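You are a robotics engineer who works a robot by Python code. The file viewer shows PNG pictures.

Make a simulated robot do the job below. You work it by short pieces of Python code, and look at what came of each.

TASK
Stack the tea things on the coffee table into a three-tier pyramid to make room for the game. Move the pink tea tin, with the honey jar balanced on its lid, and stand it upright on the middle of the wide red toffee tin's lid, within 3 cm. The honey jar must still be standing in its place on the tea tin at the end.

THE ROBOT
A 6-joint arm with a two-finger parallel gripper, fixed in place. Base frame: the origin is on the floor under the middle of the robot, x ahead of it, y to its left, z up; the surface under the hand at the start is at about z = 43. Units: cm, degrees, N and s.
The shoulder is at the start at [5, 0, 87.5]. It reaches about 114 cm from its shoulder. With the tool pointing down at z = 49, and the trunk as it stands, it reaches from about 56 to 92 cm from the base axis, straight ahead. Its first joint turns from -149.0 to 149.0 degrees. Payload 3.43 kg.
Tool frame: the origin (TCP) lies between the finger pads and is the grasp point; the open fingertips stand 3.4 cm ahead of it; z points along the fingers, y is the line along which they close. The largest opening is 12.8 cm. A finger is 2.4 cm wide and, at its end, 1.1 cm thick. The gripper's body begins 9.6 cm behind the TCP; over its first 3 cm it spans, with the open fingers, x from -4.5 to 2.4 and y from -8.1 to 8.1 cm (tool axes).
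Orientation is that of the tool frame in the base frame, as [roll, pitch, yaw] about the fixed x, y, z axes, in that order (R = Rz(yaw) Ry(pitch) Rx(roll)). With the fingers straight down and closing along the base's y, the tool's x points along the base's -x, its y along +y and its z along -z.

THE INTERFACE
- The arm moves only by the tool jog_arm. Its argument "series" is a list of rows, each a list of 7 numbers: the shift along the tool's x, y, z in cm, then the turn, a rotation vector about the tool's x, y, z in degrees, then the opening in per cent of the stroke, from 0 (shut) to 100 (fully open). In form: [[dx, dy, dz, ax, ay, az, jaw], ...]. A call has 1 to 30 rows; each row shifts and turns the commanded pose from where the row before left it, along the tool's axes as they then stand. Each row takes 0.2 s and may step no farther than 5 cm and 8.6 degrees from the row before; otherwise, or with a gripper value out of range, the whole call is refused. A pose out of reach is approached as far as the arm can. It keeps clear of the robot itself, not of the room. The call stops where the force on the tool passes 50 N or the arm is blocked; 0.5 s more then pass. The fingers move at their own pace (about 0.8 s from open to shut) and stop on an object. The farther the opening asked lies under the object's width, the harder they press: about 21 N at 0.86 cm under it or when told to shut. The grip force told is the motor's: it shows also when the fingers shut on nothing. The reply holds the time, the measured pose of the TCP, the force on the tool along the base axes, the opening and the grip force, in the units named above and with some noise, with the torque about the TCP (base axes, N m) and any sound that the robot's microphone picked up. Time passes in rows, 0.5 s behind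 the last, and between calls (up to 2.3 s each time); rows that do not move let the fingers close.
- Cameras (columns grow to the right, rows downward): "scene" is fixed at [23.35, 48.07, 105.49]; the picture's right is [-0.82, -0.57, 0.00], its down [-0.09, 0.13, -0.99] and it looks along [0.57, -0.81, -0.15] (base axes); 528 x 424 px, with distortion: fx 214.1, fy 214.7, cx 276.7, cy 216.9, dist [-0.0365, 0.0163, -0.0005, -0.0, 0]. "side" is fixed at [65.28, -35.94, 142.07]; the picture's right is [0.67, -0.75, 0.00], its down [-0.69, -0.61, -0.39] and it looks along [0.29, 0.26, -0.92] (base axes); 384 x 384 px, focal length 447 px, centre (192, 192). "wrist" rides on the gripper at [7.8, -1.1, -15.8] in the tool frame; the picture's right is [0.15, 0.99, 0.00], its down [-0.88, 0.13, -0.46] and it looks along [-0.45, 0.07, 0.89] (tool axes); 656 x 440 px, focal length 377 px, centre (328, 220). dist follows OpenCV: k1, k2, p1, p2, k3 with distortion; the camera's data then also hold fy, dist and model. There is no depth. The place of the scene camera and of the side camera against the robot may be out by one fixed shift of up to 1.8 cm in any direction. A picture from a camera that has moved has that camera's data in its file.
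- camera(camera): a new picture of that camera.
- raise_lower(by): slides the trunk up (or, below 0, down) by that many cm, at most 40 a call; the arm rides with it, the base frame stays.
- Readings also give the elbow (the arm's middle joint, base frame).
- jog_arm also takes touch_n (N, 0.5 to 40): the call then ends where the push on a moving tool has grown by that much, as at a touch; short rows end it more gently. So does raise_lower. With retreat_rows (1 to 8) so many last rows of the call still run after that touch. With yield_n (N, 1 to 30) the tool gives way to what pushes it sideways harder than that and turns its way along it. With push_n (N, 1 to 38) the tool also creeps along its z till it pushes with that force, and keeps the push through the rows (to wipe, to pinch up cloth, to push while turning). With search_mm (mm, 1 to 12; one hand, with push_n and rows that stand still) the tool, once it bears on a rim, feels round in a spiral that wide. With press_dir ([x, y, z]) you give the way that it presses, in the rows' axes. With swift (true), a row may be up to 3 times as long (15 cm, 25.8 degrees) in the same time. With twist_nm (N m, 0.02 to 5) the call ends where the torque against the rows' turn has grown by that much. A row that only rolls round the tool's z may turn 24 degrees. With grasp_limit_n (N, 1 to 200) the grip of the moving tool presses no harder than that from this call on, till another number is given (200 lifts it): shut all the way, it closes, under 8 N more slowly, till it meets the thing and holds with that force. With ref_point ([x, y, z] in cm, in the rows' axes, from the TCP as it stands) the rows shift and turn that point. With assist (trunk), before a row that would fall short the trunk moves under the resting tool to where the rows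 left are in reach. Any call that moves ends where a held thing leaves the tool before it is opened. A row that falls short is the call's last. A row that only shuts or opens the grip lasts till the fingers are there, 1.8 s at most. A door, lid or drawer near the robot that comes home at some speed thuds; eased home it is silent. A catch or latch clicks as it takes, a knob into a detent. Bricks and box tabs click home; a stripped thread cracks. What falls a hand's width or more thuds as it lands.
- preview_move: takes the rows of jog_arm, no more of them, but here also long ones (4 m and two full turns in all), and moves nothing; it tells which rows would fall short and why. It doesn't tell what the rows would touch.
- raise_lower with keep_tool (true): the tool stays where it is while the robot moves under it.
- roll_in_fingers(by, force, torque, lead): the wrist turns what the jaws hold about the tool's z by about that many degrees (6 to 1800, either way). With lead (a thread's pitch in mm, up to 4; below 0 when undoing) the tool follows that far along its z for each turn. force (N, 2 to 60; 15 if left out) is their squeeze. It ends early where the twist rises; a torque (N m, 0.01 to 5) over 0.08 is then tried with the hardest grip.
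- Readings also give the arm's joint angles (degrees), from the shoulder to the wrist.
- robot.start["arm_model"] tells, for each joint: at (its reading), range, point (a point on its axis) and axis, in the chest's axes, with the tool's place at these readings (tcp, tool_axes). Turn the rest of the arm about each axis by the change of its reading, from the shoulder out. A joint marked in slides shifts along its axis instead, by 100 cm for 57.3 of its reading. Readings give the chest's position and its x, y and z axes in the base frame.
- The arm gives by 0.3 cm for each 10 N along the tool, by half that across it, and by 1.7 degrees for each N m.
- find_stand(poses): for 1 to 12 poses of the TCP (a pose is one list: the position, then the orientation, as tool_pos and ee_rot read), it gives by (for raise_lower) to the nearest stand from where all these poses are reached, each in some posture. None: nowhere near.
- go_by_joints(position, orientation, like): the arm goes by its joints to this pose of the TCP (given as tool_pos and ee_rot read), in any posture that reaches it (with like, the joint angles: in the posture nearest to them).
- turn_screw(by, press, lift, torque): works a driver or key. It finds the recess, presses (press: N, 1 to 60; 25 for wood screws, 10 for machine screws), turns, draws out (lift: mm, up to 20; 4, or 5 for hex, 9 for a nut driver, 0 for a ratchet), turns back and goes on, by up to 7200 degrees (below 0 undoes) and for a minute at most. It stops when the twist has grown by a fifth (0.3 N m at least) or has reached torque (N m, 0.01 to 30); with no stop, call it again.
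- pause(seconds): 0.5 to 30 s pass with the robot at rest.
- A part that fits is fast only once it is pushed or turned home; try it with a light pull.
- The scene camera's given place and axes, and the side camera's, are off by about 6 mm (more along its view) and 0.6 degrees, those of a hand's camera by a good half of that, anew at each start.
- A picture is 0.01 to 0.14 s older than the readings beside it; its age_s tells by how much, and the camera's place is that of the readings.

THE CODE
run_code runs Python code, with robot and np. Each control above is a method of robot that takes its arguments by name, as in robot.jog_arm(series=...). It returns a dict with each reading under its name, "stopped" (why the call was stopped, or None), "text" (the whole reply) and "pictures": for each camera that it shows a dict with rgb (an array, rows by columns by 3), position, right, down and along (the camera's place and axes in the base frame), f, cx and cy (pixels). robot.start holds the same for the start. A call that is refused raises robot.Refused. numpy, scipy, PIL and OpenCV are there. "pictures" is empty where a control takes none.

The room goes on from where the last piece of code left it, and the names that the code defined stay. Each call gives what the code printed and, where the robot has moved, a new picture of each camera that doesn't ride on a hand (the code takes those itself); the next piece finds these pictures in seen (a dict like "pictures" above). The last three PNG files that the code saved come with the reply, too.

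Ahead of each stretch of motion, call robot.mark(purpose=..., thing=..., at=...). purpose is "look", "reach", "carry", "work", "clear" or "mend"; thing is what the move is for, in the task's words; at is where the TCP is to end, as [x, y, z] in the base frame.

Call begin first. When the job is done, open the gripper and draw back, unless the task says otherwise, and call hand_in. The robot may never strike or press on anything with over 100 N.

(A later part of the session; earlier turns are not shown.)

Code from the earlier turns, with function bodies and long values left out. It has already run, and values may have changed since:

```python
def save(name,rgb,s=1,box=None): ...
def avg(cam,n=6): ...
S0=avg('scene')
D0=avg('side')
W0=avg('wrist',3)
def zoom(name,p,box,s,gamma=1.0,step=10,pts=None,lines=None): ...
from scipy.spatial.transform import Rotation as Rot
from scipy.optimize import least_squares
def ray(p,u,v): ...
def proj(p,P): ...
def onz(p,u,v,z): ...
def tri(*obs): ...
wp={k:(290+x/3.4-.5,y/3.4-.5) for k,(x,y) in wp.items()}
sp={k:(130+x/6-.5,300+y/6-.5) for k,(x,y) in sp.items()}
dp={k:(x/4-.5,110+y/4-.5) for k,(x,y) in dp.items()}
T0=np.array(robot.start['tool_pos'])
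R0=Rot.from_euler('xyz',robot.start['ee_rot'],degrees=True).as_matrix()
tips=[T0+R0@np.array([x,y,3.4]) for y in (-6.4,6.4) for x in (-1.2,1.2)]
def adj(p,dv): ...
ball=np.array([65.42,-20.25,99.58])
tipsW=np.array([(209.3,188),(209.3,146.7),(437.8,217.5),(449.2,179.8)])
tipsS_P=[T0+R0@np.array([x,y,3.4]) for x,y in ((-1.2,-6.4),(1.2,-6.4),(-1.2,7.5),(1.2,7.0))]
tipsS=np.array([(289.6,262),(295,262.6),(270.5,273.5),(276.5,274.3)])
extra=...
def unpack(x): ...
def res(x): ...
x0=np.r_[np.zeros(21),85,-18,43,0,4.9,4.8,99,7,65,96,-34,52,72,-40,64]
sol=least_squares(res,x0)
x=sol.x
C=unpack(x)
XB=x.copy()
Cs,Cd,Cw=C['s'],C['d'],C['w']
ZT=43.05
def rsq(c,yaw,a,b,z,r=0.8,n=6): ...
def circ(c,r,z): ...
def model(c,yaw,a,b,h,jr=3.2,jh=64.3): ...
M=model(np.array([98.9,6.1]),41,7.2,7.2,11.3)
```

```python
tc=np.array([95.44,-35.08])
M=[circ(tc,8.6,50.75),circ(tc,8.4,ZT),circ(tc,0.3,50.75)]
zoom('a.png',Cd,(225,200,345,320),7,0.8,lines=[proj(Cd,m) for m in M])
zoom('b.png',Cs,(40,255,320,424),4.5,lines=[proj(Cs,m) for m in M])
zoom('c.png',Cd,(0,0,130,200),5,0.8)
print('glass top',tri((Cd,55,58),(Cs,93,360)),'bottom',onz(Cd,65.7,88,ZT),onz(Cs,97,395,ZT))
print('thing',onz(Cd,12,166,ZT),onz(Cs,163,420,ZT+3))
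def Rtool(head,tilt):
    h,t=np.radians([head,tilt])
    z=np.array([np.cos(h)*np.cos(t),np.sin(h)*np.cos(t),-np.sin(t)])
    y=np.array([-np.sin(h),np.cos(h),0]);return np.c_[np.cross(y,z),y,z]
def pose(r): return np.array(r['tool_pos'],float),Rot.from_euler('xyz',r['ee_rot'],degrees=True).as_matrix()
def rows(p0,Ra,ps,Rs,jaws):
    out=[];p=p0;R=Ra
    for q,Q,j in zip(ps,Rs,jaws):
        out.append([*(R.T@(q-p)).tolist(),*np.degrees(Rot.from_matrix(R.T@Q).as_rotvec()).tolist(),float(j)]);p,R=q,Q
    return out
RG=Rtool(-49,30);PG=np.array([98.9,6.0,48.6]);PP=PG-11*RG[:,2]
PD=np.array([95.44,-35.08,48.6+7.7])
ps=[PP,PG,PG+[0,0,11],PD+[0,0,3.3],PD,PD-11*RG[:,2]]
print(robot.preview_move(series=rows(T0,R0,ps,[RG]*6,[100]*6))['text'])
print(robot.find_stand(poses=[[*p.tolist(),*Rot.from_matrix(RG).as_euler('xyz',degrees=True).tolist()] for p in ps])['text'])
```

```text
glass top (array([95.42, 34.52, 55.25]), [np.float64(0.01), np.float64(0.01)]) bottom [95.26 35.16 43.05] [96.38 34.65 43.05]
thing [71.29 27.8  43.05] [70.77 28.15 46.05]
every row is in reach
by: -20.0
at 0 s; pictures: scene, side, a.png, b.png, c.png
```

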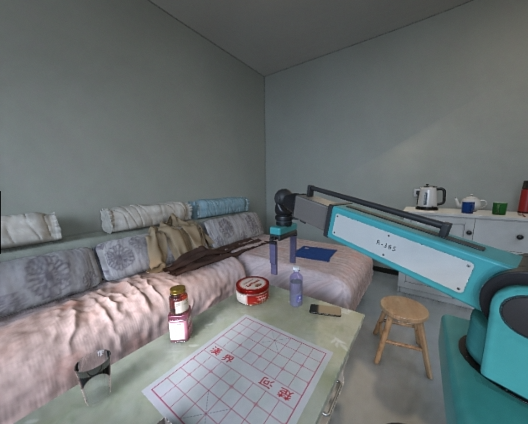

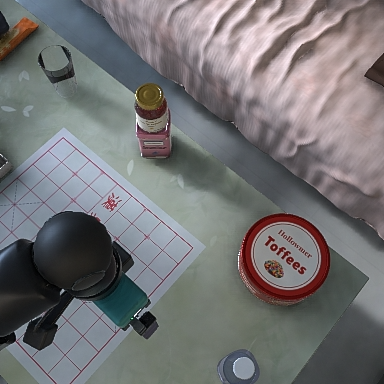

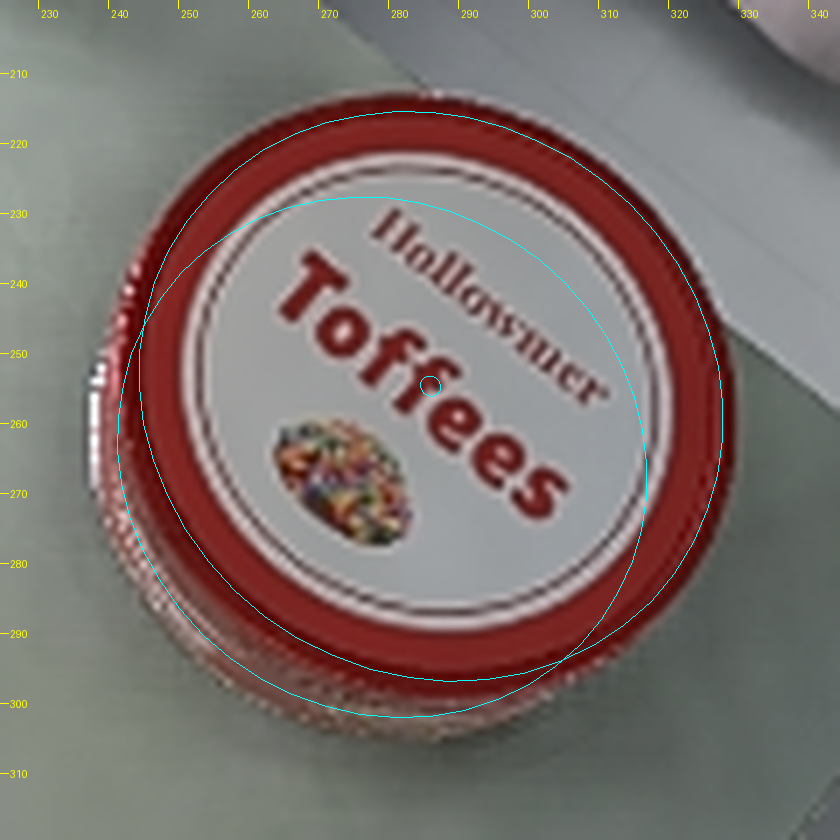

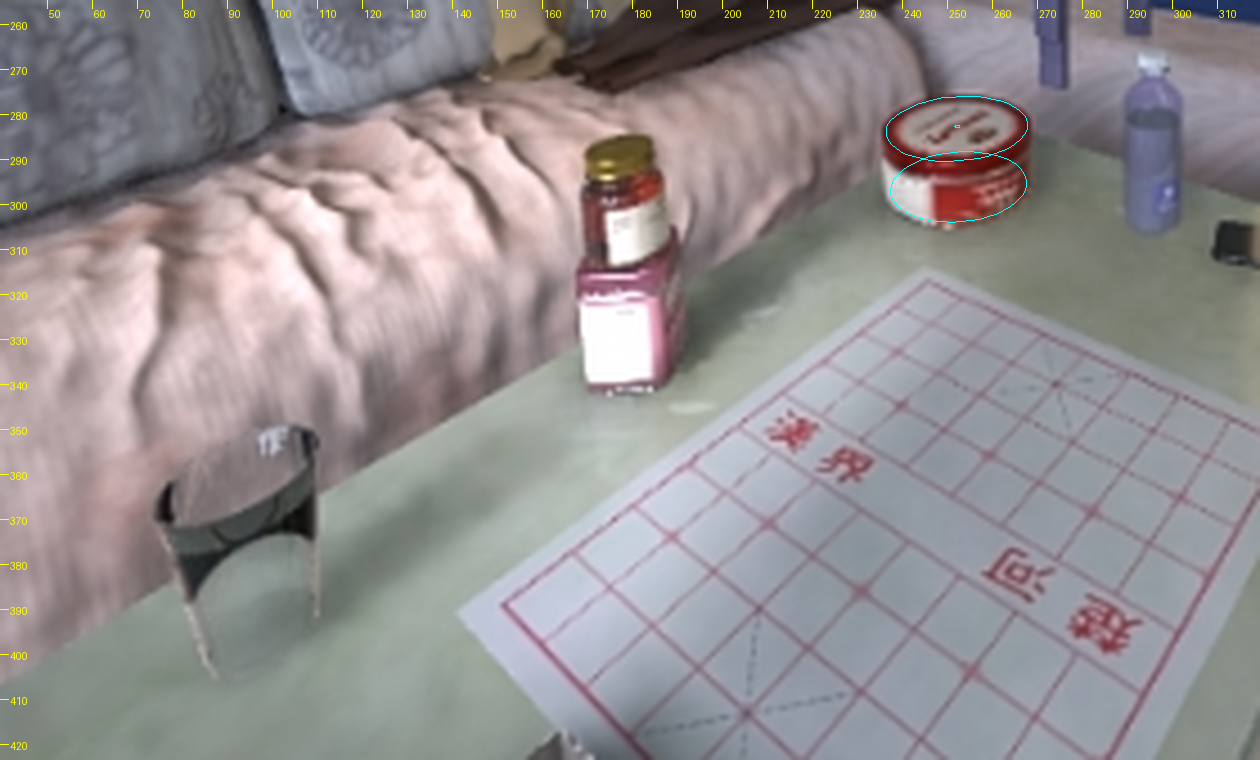

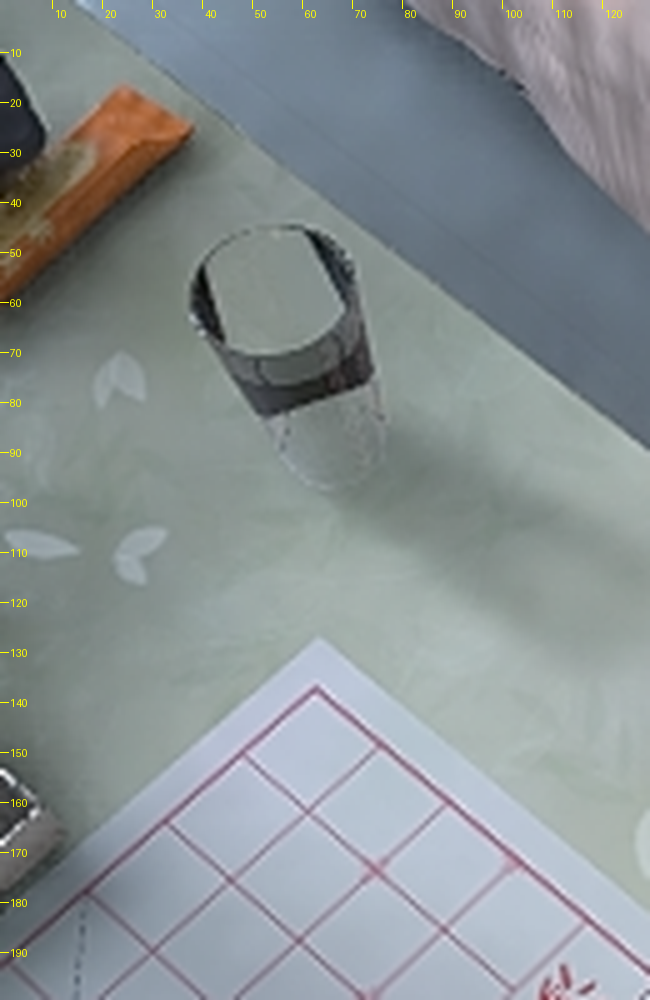

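```python
from scipy.spatial.transform import Slerp
def mj(t): return 10*t**3-15*t**4+6*t**5
def ss(t): return t*t*(3-2*t)
def bez(P,s):
    P=[np.array(p,float) for p in P]
    while len(P)>1: P=[(1-s)*a+s*b for a,b in zip(P[:-1],P[1:])]
    return P[0]
def box(xr,yr,zr,n=6): return np.array(np.meshgrid(np.linspace(*xr,n),np.linspace(*yr,n),np.linspace(*zr,n))).reshape(3,-1).T
HAND=np.vstack([box((-1.2,1.2),(6.4,8.1),(-9.6,3.4)),box((-1.2,1.2),(-8.1,-6.4),(-9.6,3.4)),box((-4.5,2.4),(-8.5,8.5),(-16,-9.6),9),box((5,11),(-4,2),(-20,-14.5)),box((-4.5,4.5),(-4.5,4.5),(-29,-16))])
OBS={'tin':((98.9,6.0),4.8,54.3),'jar':((98.9,6.0),3.4,64.4),'glass':((95.4,34.6),3.9,55.4),'toffee':((95.4,-35.1),9.1,50.8),'bottle':((71.5,-41.4),3.4,63.3),'thing':((67,32),7,48)}
def clear(ps,Rs,obs=OBS):
    out={}
    for k,(c,r,zt) in obs.items():
        m=1e9
        for p,R in zip(ps,Rs):
            Q=HAND@R.T+p;d=np.hypot(np.maximum(np.linalg.norm(Q[:,:2]-c,axis=1)-r,0),np.maximum(Q[:,2]-zt,0));m=min(m,d.min())
        out[k]=round(m,1)
    out['table']=round(min((HAND@R.T+p)[:,2].min() for p,R in zip(ps,Rs))-ZT,1)
    return out
PP=PG-10*RG[:,2]
N=18;t=np.arange(1,N+1)/N
ctrl=[T0,T0+[6,13,-3],PP-8*RG[:,2]+[-3,-2.5,1],PP]
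sl=Slerp([0,1],Rot.from_matrix([R0,RG]))
ps=[bez(ctrl,ss(a)) for a in t];Rs=[sl(ss(min(1,a/0.89))).as_matrix() for a in t]
rw=rows(T0,R0,ps,Rs,[100]*N);A=np.array(rw)
print(np.linalg.norm(A[:,:3],axis=1),np.linalg.norm(A[:,3:6],axis=1));print(clear(ps,Rs))
print(robot.preview_move(series=rw)['text'])
def ik(p,R):
    w=p-24.6*R[:,2]-[5,0,87.45];d=np.linalg.norm(w);u=w/d
    return np.array([-np.degrees(np.arctan2(w[1],w[0])),90+np.degrees(np.arcsin(u[2])),7.37+(d-64.85)*.573,np.degrees(np.arccos(u@R[:,2]))])
for p,R in list(zip(ps,Rs))[::3]+[(PP,RG),(PG,RG),(PD,RG)]: print(p,ik(p,R))
```

```text
[0.39 1.16 1.91 2.67 3.4  4.05 4.56 4.86 4.92 4.72 4.3  3.71 3.03 2.34 1.73 1.21 0.73 0.25] [0.85 2.41 3.74 4.85 5.74 6.41 6.86 7.08 7.08 6.87 6.42 5.76 4.87 3.77 2.44 0.89 0.   0.  ]
{'tin': np.float64(3.4), 'jar': np.float64(4.8), 'glass': np.float64(5.0), 'toffee': np.float64(27.2), 'bottle': np.float64(13.6), 'thing': np.float64(6.5), 'table': np.float64(7.8)}
every row is in reach
[ 65.57 -19.93  74.94] [ 18.18 100.78   7.23 100.09]
[ 68.05 -14.97  73.42] [12.39 99.54  5.56 90.27]
[73.69 -5.26 69.18] [-0.46 93.84  4.7  73.27]
[81.36  5.29 62.88] [-13.94  84.64   8.11  62.87]
[88.33 11.62 57.2 ] [-20.62  77.81  13.72  64.24]
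[92.42 12.73 54.14] [-21.42  75.09  16.99  65.85]
[93.22 12.54 53.6 ] [-21.08  74.85  17.44  65.45]
[98.9  6.  48.6] [-15.44  72.24  20.1   59.45]
[ 95.44 -35.08  56.3 ] [13.96 76.55 16.63 36.3 ]
at 0 s; pictures: scene, side
```

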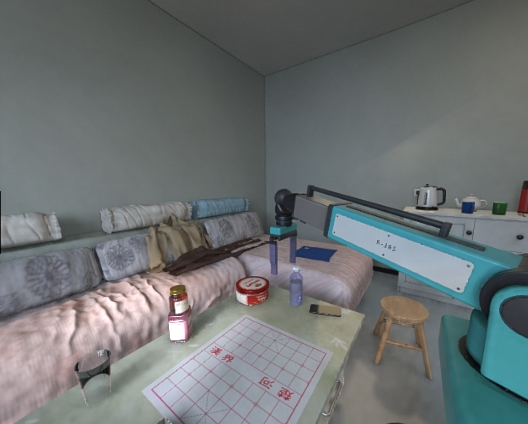

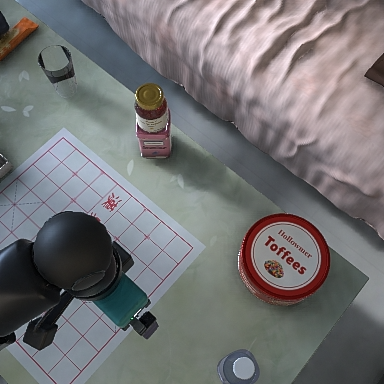

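```python
robot.mark(purpose='reach',thing='pink tea tin',at=PG.tolist())
r=robot.jog_arm(series=rw);print(r['text'])
cp,cR=PP.copy(),RG.copy()
def wadj(p,R):
    # wrist-camera correction, kept in the tool frame
    return adj(p,np.r_[R@R0.T@XB[0:3],R@R0.T@XB[3:6]])
W1=avg('wrist',4);p1,R1=pose(r);Cw1=wadj(W1,RG)
M=model(np.array([98.9,6.0]),41,7.2,7.2,11.2)
zoom('a.png',Cw1,(0,0,656,440),2,0.8,step=20,lines=[proj(Cw1,m) for m in M])
zoom('b.png',Cw1,(0,0,656,440),2,0.8,step=20)
print({k:v for k,v in W1.items() if k!='rgb'})
```

```text
time_s: 4.0
tool_pos: [93.42, 12.5, 53.55]
ee_rot: [180.0, 60.0, 130.6]
wrist_force: [-0.3, -0.1, -0.9]
torque: [0.01, 0.01, 0.0]
opening: 12.8
grasp_force: 0.0
joint angles: [-21.1, 74.9, 0.0, 17.6, -63.4, -65.8, 94.0]
elbow: [70.3, 25.21, 68.36]
joints allow a turn about the tool's z of: [70.0, -260.0]
trunk travel left (down, up): [-35.0, 36.0]
chest position: [0.04, 0.05, 87.43]
chest axes: [[1.0, -0.0002, 0.0], [0.0002, 1.0, 0.0], [0.0, 0.0, 1.0]]
{'position': array([80.98, 25.1 , 54.79]), 'right': array([ 0.7 ,  0.7 , -0.13]), 'down': array([0.13, 0.05, 0.99]), 'along': array([ 0.7 , -0.71, -0.06]), 'f': 376.7, 'cx': 328.0, 'cy': 220.0, 'age_s': 0.033}
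at 4 s; pictures: scene, side, a.png, b.png
```

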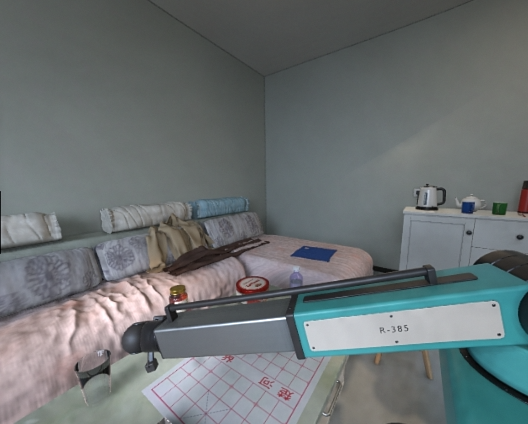

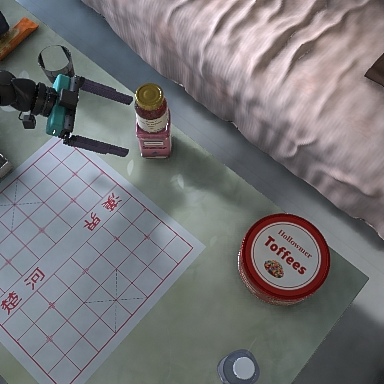

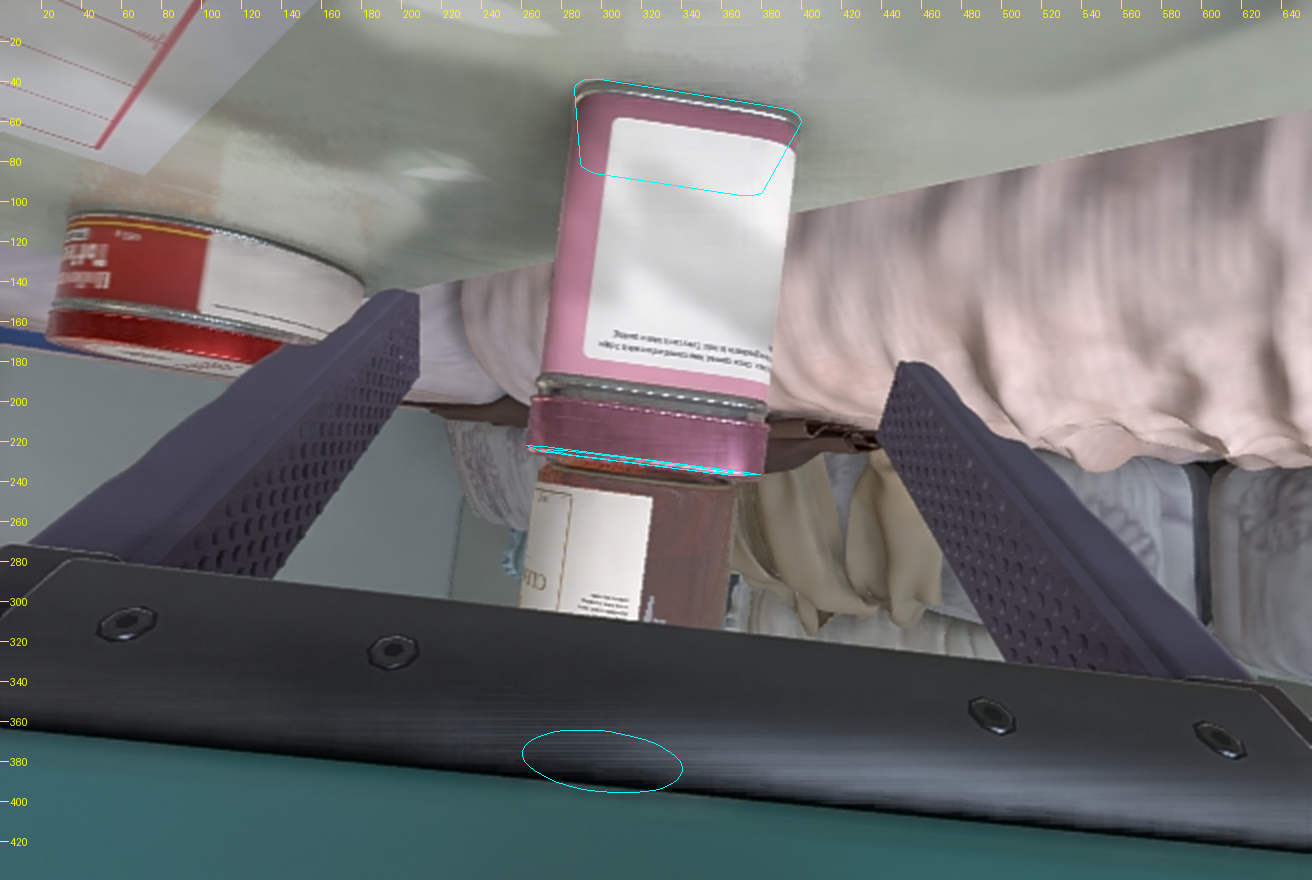

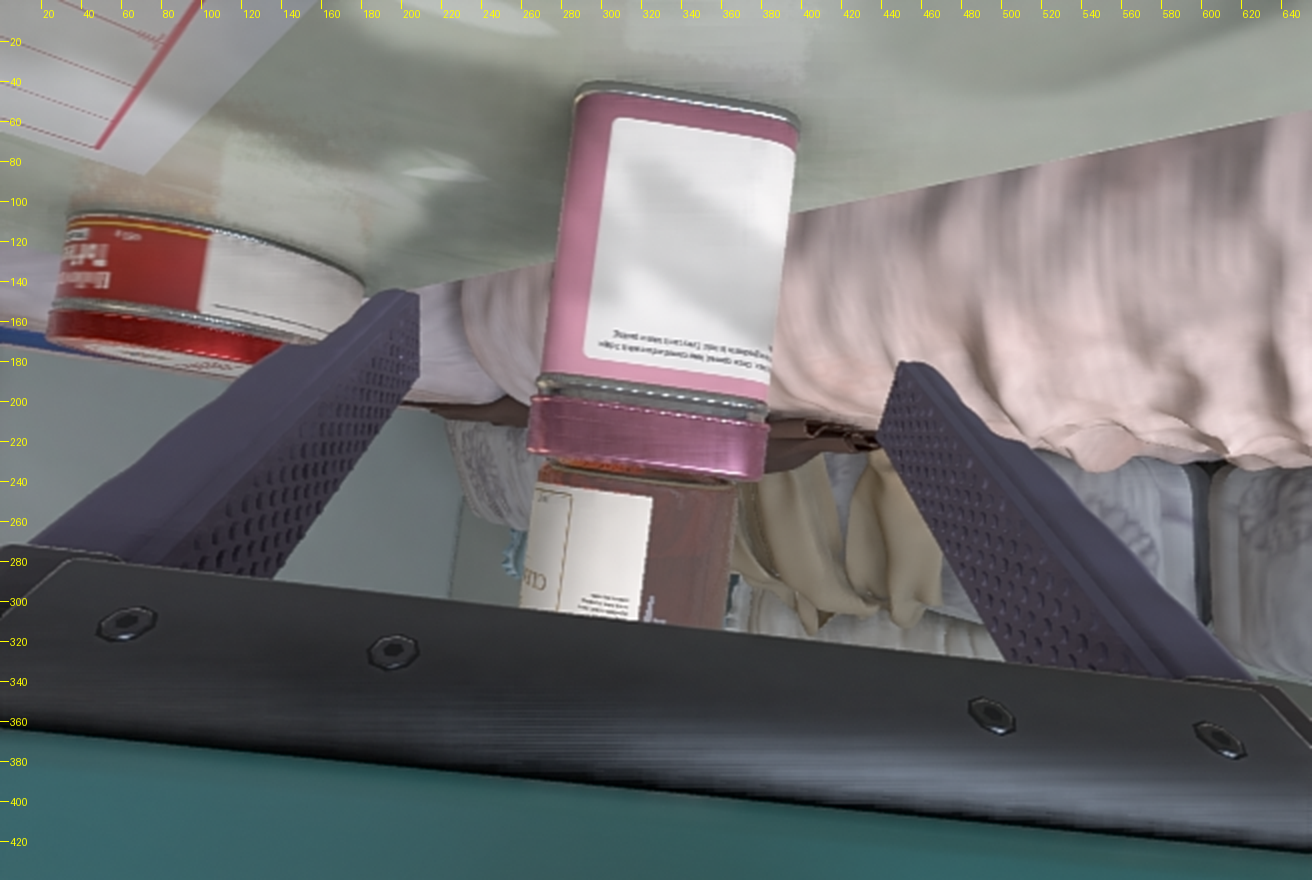

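```python
rs=[robot.camera(camera='wrist') for _ in range(6)]
print([ (q.get('tool_pos'),q.get('ee_rot')) for q in rs])
print(np.array([q['pictures']['wrist']['position'] for q in rs]))
g=np.asarray(W1['rgb']).astype(float)
# bottom edge: pink-to-rim boundary and rim-to-table boundary
pink=g[...,0]-g[...,1]
E=[]
for u in range(302,388,4):
    v0=int(40+(u-295)*0.15)
    col=pink[v0-2:v0+14,u-1:u+2].mean(1);h=(col[:3].mean()+col[-3:].mean())/2
    i=np.argmax(col>h);E.append((u,v0-2+i-1+(h-col[i-1])/(col[i]-col[i-1])))
Q=np.array([onz(Cw1,u,v,ZT+0.3) for u,v in E]);
uu,sv,vt=np.linalg.svd(Q[:,:2]-Q[:,:2].mean(0));print('edge heading',np.degrees(np.arctan2(vt[0,1],vt[0,0])),sv,Q.mean(0))
def hit(p,u,v,P0,n):
    o,d=ray(p,u,v);return o+d*((P0-o)@n)/(d@n)
n=np.array([np.cos(np.radians(-49)),np.sin(np.radians(-49)),0]);l=np.array([-n[1],n[0],0]);c=np.array([98.9,6.0,0])
for nm,(u,v) in dict(botL=(286.5,50),botR=(399,66),upL=(270.5,182),upR=(385,197),lidL=(263.5,222),lidR=(382,236),lidlow=(322,204),rimlow=(325,192)).items():
    P=hit(Cw1,u,v,c-n*(2.9 if nm[-1] in 'LR' else 3.6),n);print(nm,((P-c)@l).round(2),P[2].round(2))
for nm,(u,v) in dict(jarL=(262,285),jarR=(365,295)).items():
    P=hit(Cw1,u,v,c-n*.4,n);print(nm,((P-c)@l).round(2),P[2].round(2))
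M=[circ(tc,9.05,50.75),circ(tc,8.9,ZT)]
zoom('a.png',Cw1,(0,60,220,210),6,0.8,lines=[proj(Cw1,m) for m in M])
zoom('b.png',Cw1,(240,20,420,320),4,0.8)
print('board corner',onz(Cw1,48.5,73.5,ZT))
```

```text
[(None, None), (None, None), (None, None), (None, None), (None, None), (None, None)]
[[80.98 25.1  54.79]
 [80.98 25.1  54.79]
 [80.98 25.1  54.79]
 [80.98 25.1  54.79]
 [80.98 25.1  54.79]
 [80.98 25.1  54.79]]
edge heading 41.51551684426634 [7.36 0.12] [96.59  8.61 43.35]
botL -3.57 43.48
botR 3.55 43.38
upL -3.46 51.77
upR 3.64 51.75
lidL -3.56 54.23
lidR 3.74 54.17
lidlow -0.21 52.75
rimlow -0.12 52.02
jarL -3.37 58.34
jarR 3.58 58.21
board corner [ 85.51 -17.76  43.05]
at 4 s; pictures: a.png, b.png
```

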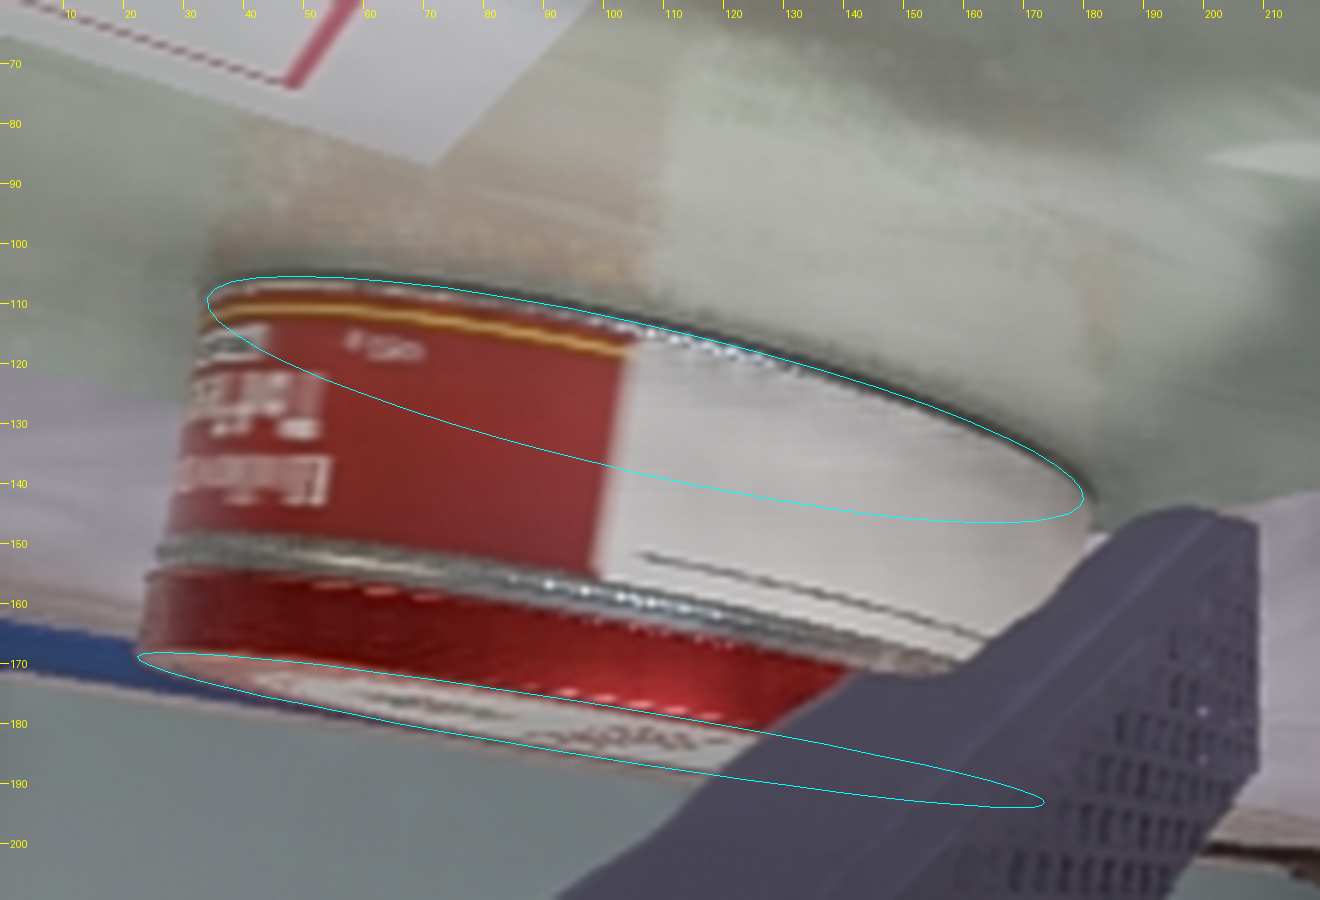

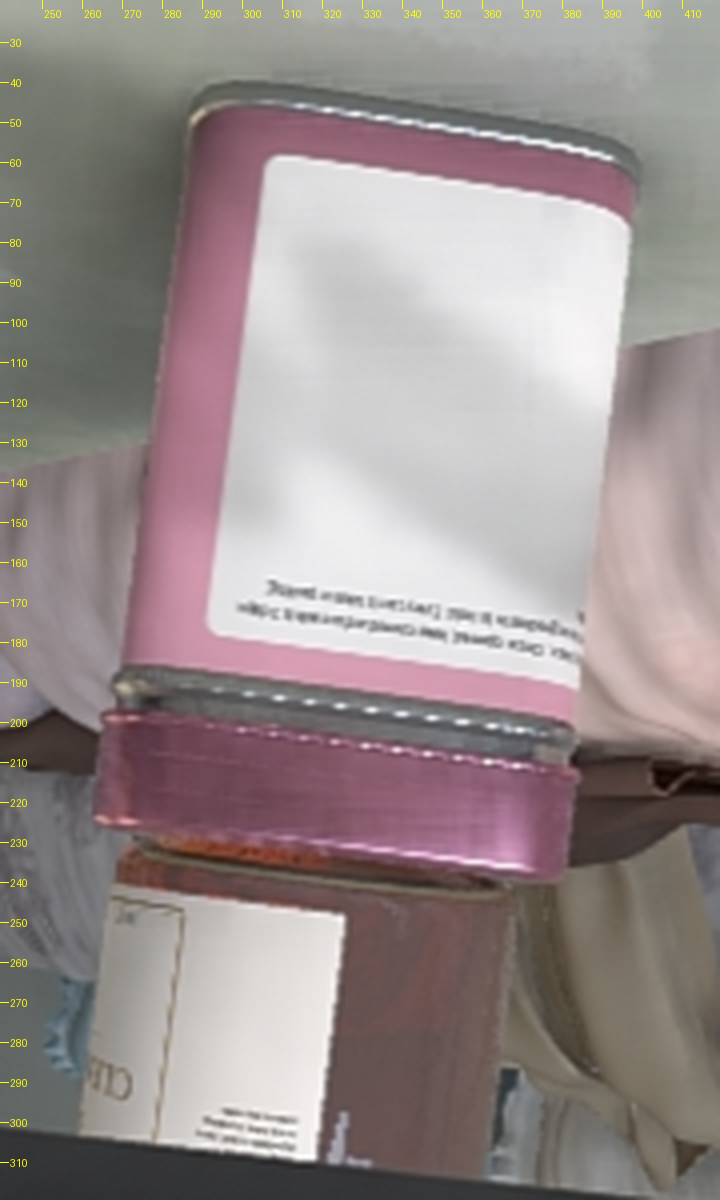

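```python
p1,R1=pose(r)
RG=Rtool(-48.7,30);PG=np.array([98.98,5.99,48.5])
# start from the mean of commanded and measured pose
ps0=0.3*cp+0.7*p1;Rs0=Slerp([0,1],Rot.from_matrix([cR,R1]))(0.7).as_matrix()
N=8;t=np.arange(1,N+1)/N
sl=Slerp([0,1],Rot.from_matrix([Rs0,RG]))
ps=[ps0+(PG-ps0)*ss(a) for a in t];Rs=[sl(ss(a)).as_matrix() for a in t]
jaws=[100,96,92,88,84,80,76,72]
r=robot.jog_arm(series=rows(ps0,Rs0,ps,Rs,jaws));print(r['text'])
W2=avg('wrist',3);p2,R2=pose(r);Cw2=wadj(W2,RG)
M=model(np.array([98.98,5.99]),41.3,7.2,7.2,11.2)
zoom('a.png',Cw2,(0,0,656,440),2,0.8,step=20,lines=[proj(Cw2,m) for m in M[:2]])
```

```text
time_s: 6.0
tool_pos: [98.9, 6.12, 48.6]
ee_rot: [-180.0, 59.8, 131.2]
wrist_force: [0.1, 0.3, 0.2]
torque: [0.0, -0.01, 0.01]
opening: 9.16
grasp_force: 0.1
joint angles: [-15.5, 72.2, 0.0, 20.1, -65.1, -59.3, 93.8]
elbow: [75.54, 19.69, 63.85]
joints allow a turn about the tool's z of: [70.0, -260.0]
trunk travel left (down, up): [-35.0, 36.0]
chest position: [0.04, 0.05, 87.43]
chest axes: [[1.0, -0.0002, 0.0], [0.0002, 1.0, 0.0], [0.0, 0.0, 1.0]]
at 6 s; pictures: scene, side, a.png
```

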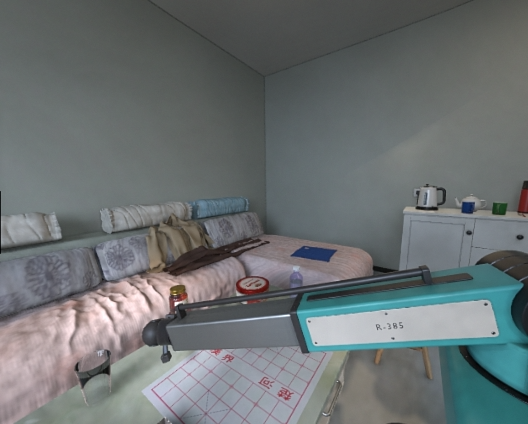

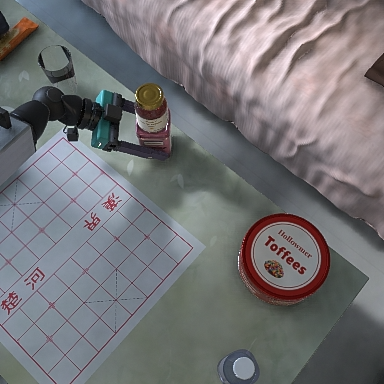

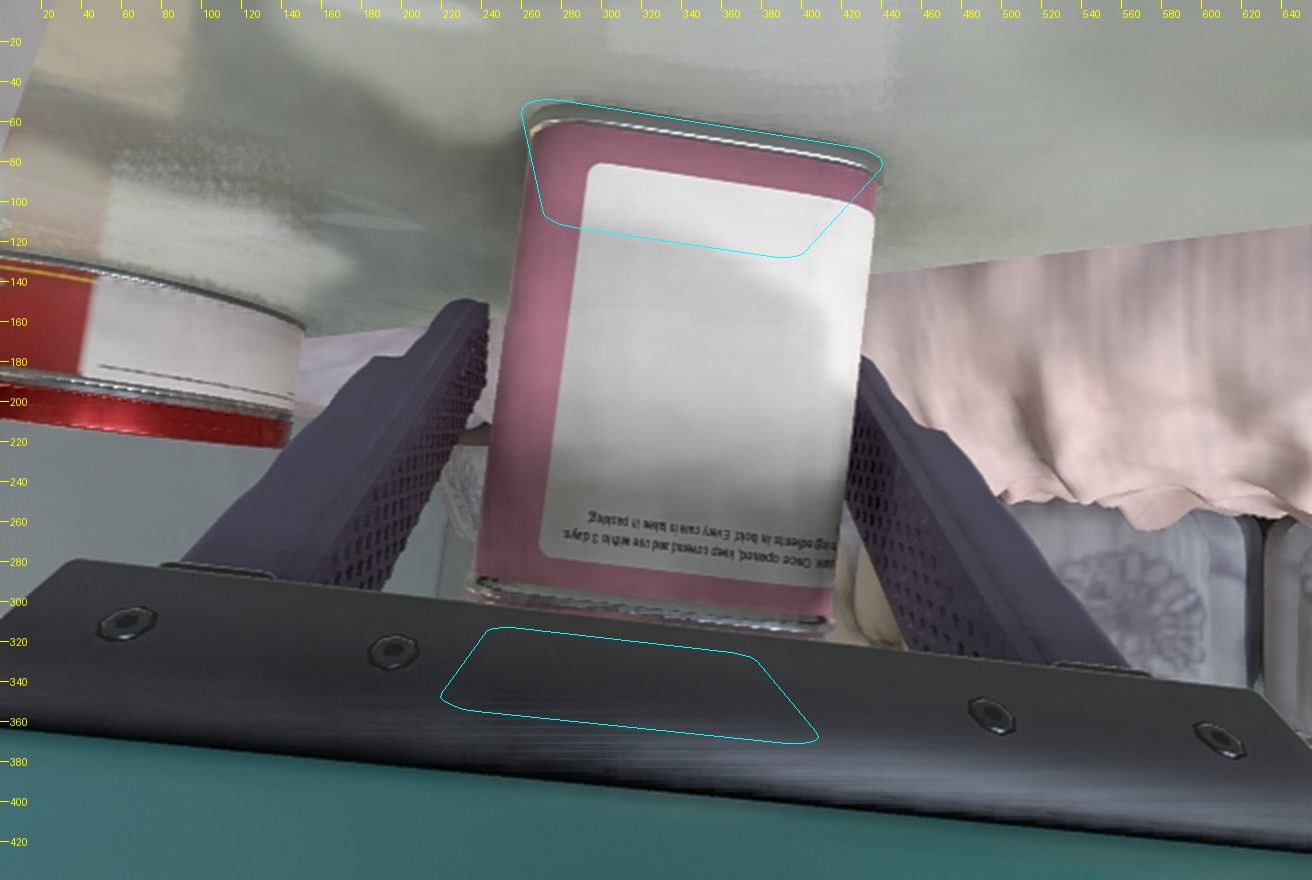

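```python
r=robot.jog_arm(series=[[0,0,0,0,0,0,j] for j in (60,53,0)]);print(r['text'])
W3=avg('wrist',3);p3,R3=pose(r);Cw3=wadj(W3,RG)
zoom('a.png',Cw3,(0,0,656,440),2,0.8,step=20,lines=[proj(Cw3,m) for m in M[:2]])
D3=avg('side',4);zoom('b.png',D3,(85,60,205,180),8,0.8)
```

```text
time_s: 7.9
tool_pos: [98.93, 6.12, 48.59]
ee_rot: [179.9, 59.8, 131.1]
wrist_force: [0.5, 0.4, 0.2]
mean force: [0.26, 0.18, 0.19]
torque: [0.02, 0.01, -0.05]
opening: 7.34
grasp_force: 21.2
joint angles: [-15.5, 72.2, 0.0, 20.1, -65.1, -59.3, 93.8]
elbow: [75.54, 19.69, 63.85]
joints allow a turn about the tool's z of: [70.0, -260.0]
trunk travel left (down, up): [-35.0, 36.0]
chest position: [0.03, 0.05, 87.43]
chest axes: [[1.0, -0.0001, 0.0001], [0.0001, 1.0, 0.0], [-0.0001, 0.0, 1.0]]
at 8 s; pictures: scene, side, a.png, b.png
```

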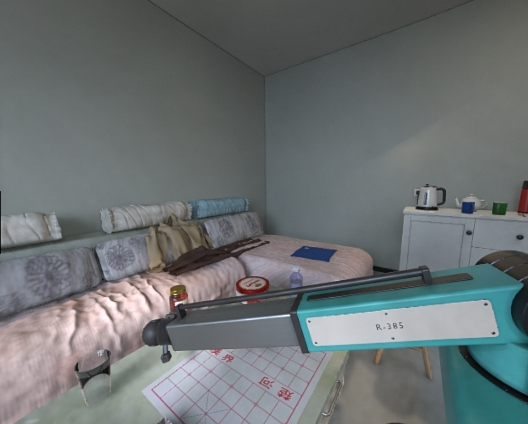

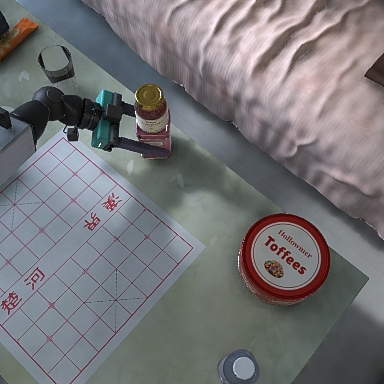

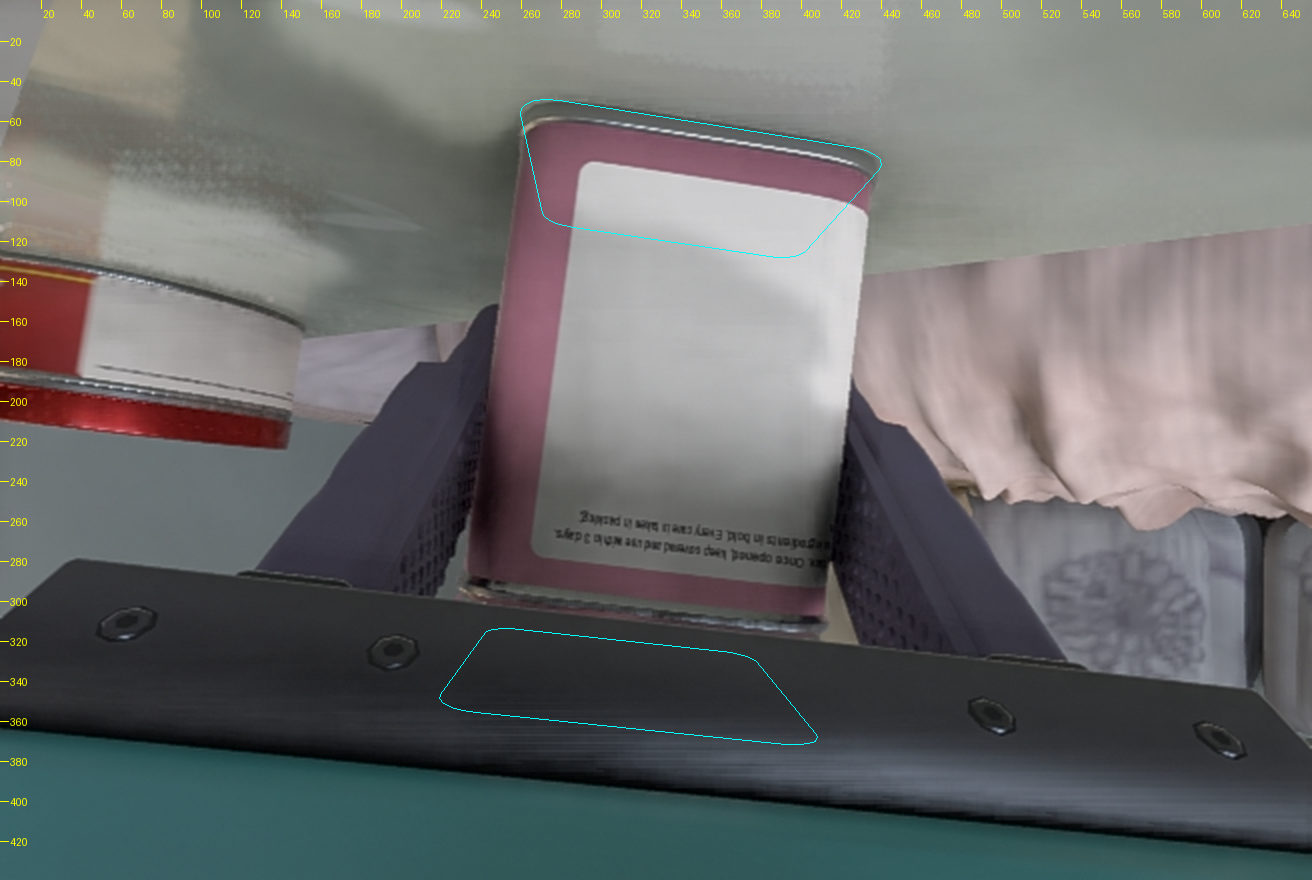

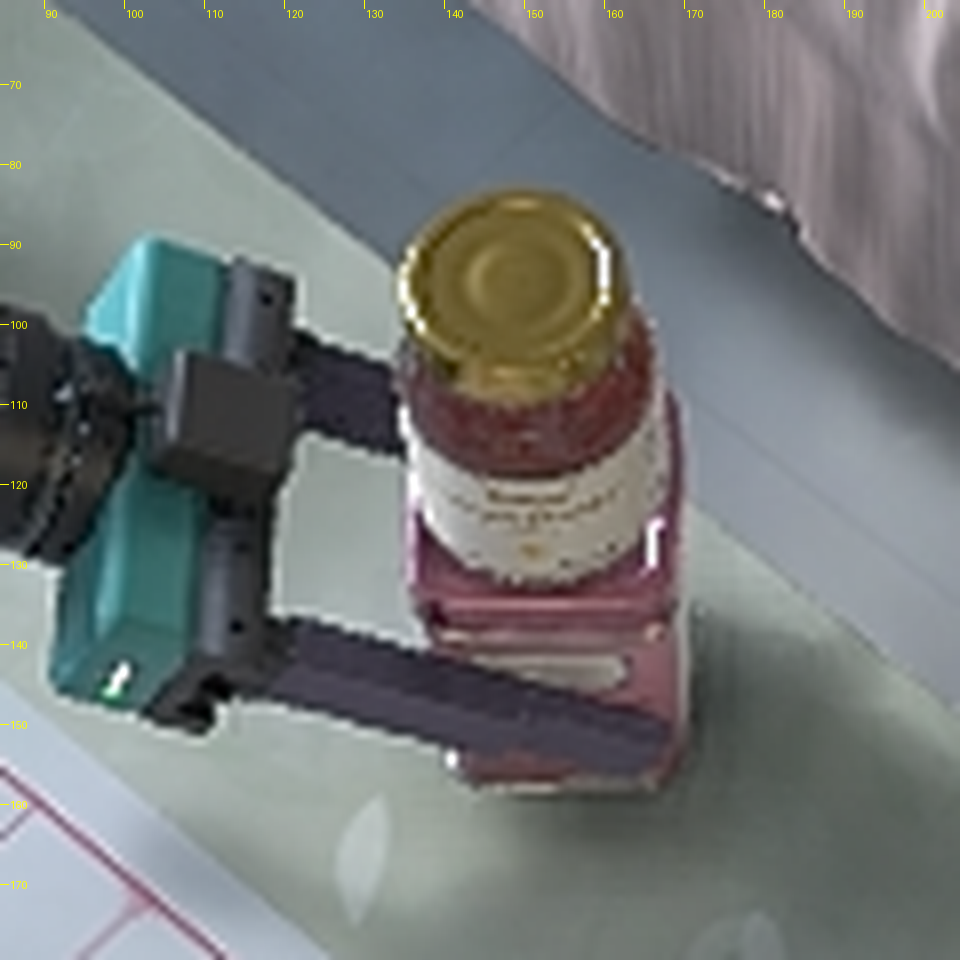

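```python
PD=np.array([95.45,-35.05,48.55+7.7])
robot.mark(purpose='carry',thing='pink tea tin with the honey jar on it',at=PD.tolist())
cp=PG.copy()
N=7;t=np.arange(1,N+1)/N
ps=[cp+np.array([0,0,4.0])*ss(a) for a in t]
r=robot.jog_arm(series=rows(cp,RG,ps,[RG]*N,[0]*N));print(r['text']);cp=ps[-1]
W4=avg('wrist',3)
zoom('a.png',W4,(0,0,656,440),2,0.8,step=20,lines=[proj(Cw3,m) for m in M[:2]])
D4=avg('side',4);zoom('b.png',D4,(85,50,205,170),8,0.8)
```

```text
time_s: 10.3
tool_pos: [98.94, 6.11, 52.45]
ee_rot: [179.9, 59.8, 131.1]
wrist_force: [-1.2, 0.0, -7.0]
torque: [0.02, 0.02, -0.02]
opening: 7.34
grasp_force: 21.3
joint angles: [-15.5, 74.7, 0.0, 19.4, -63.7, -60.3, 91.2]
elbow: [75.72, 19.36, 67.49]
joints allow a turn about the tool's z of: [80.0, -260.0]
trunk travel left (down, up): [-35.0, 36.0]
chest position: [0.05, 0.06, 87.53]
chest axes: [[1.0, -0.0001, -0.0007], [0.0001, 1.0, -0.0001], [0.0007, 0.0001, 1.0]]
at 10 s; pictures: scene, side, a.png, b.png
```

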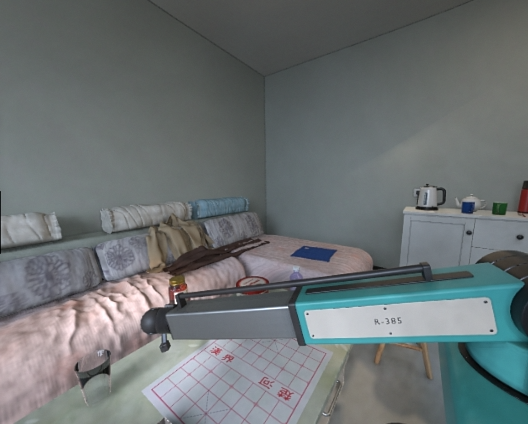

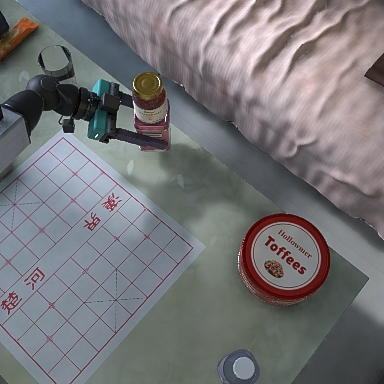

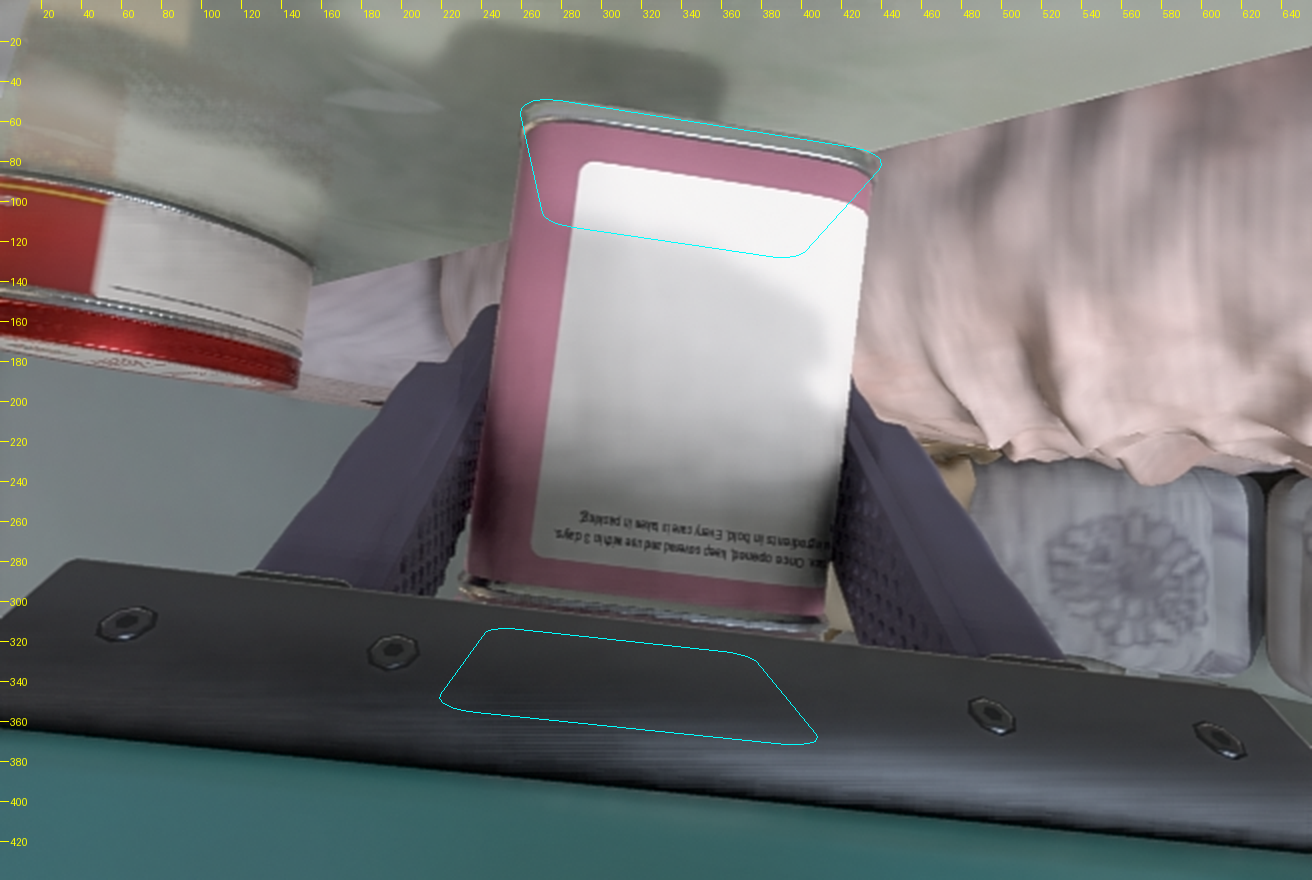

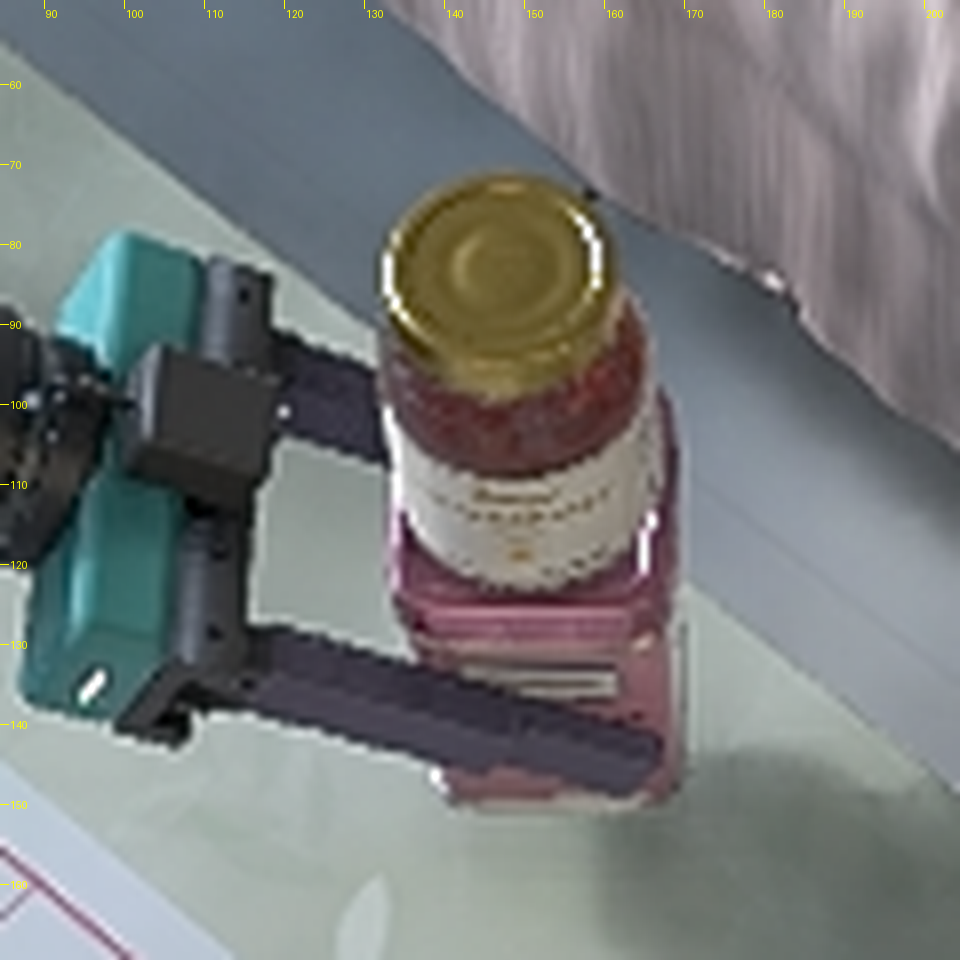

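```python
PA=PD+[0,0,1.3]
ctrl=[cp,cp+[-0.3,-5,9],PA+[0.5,5,5.5],PA]
N=24;t=np.arange(1,N+1)/N
ps=[bez(ctrl,0.5*mj(a)+0.5*ss(a)) for a in t]
P=np.array([cp]+ps);print('acc max',np.abs(np.diff(np.vstack([P[:1],P,P[-1:]]),2,axis=0)).max()/0.04)
near=np.linalg.norm(P[:,:2]-tc,axis=1)<9.1+5.2
print('bottom over lid',(P[near,2]-5.5-50.8))
print(clear(ps,[RG]*N,{k:v for k,v in OBS.items() if k not in('tin','jar')}))
rw=rows(cp,RG,ps,[RG]*N,[0]*N)
pv=robot.preview_move(series=rw)['text'];print(pv)
assert 'every row is in reach' in pv and (P[near,2]-5.5-50.8).min()>1.1
r=robot.jog_arm(series=rw);print(r['text']);cp=ps[-1]
W5=avg('wrist',3);p5,R5=pose(r);Cw5=wadj(W5,RG)
Mt=[circ(tc,9.05,50.75),circ(tc,8.9,ZT)]
zoom('a.png',Cw5,(0,0,656,440),2,0.8,step=20,lines=[proj(Cw3,M[0])]+[proj(Cw5,m) for m in Mt])
D5=avg('side',4);zoom('b.png',D5,(205,175,355,325),6.5,0.8)
S5=avg('scene',4);zoom('c.png',S5,(200,225,320,325),8)
```

```text
acc max 13.12378623295531
bottom over lid [4.43 4.27 3.95 3.52 3.04 2.54 2.09 1.72 1.45 1.3  1.25]
{'glass': np.float64(8.4), 'toffee': np.float64(4.0), 'bottle': np.float64(10.3), 'thing': np.float64(12.2), 'table': np.float64(6.8)}
every row is in reach
time_s: 15.4
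tool_pos: [95.52, -34.98, 57.6]
ee_rot: [179.9, 59.8, 131.1]
wrist_force: [0.1, -0.3, -8.1]
torque: [0.02, 0.04, 0.0]
opening: 7.34
grasp_force: 21.2
joint angles: [13.9, 77.5, 0.0, 16.5, -55.9, -36.7, 69.0]
elbow: [71.82, -16.7, 71.99]
joints allow a turn about the tool's z of: [100.0, -240.0]
trunk travel left (down, up): [-35.0, 36.0]
chest position: [0.06, 0.03, 87.53]
chest axes: [[1.0, -0.0001, -0.0008], [0.0001, 1.0, 0.0003], [0.0008, -0.0003, 1.0]]
at 15 s; pictures: scene, side, a.png, b.png, c.png
```

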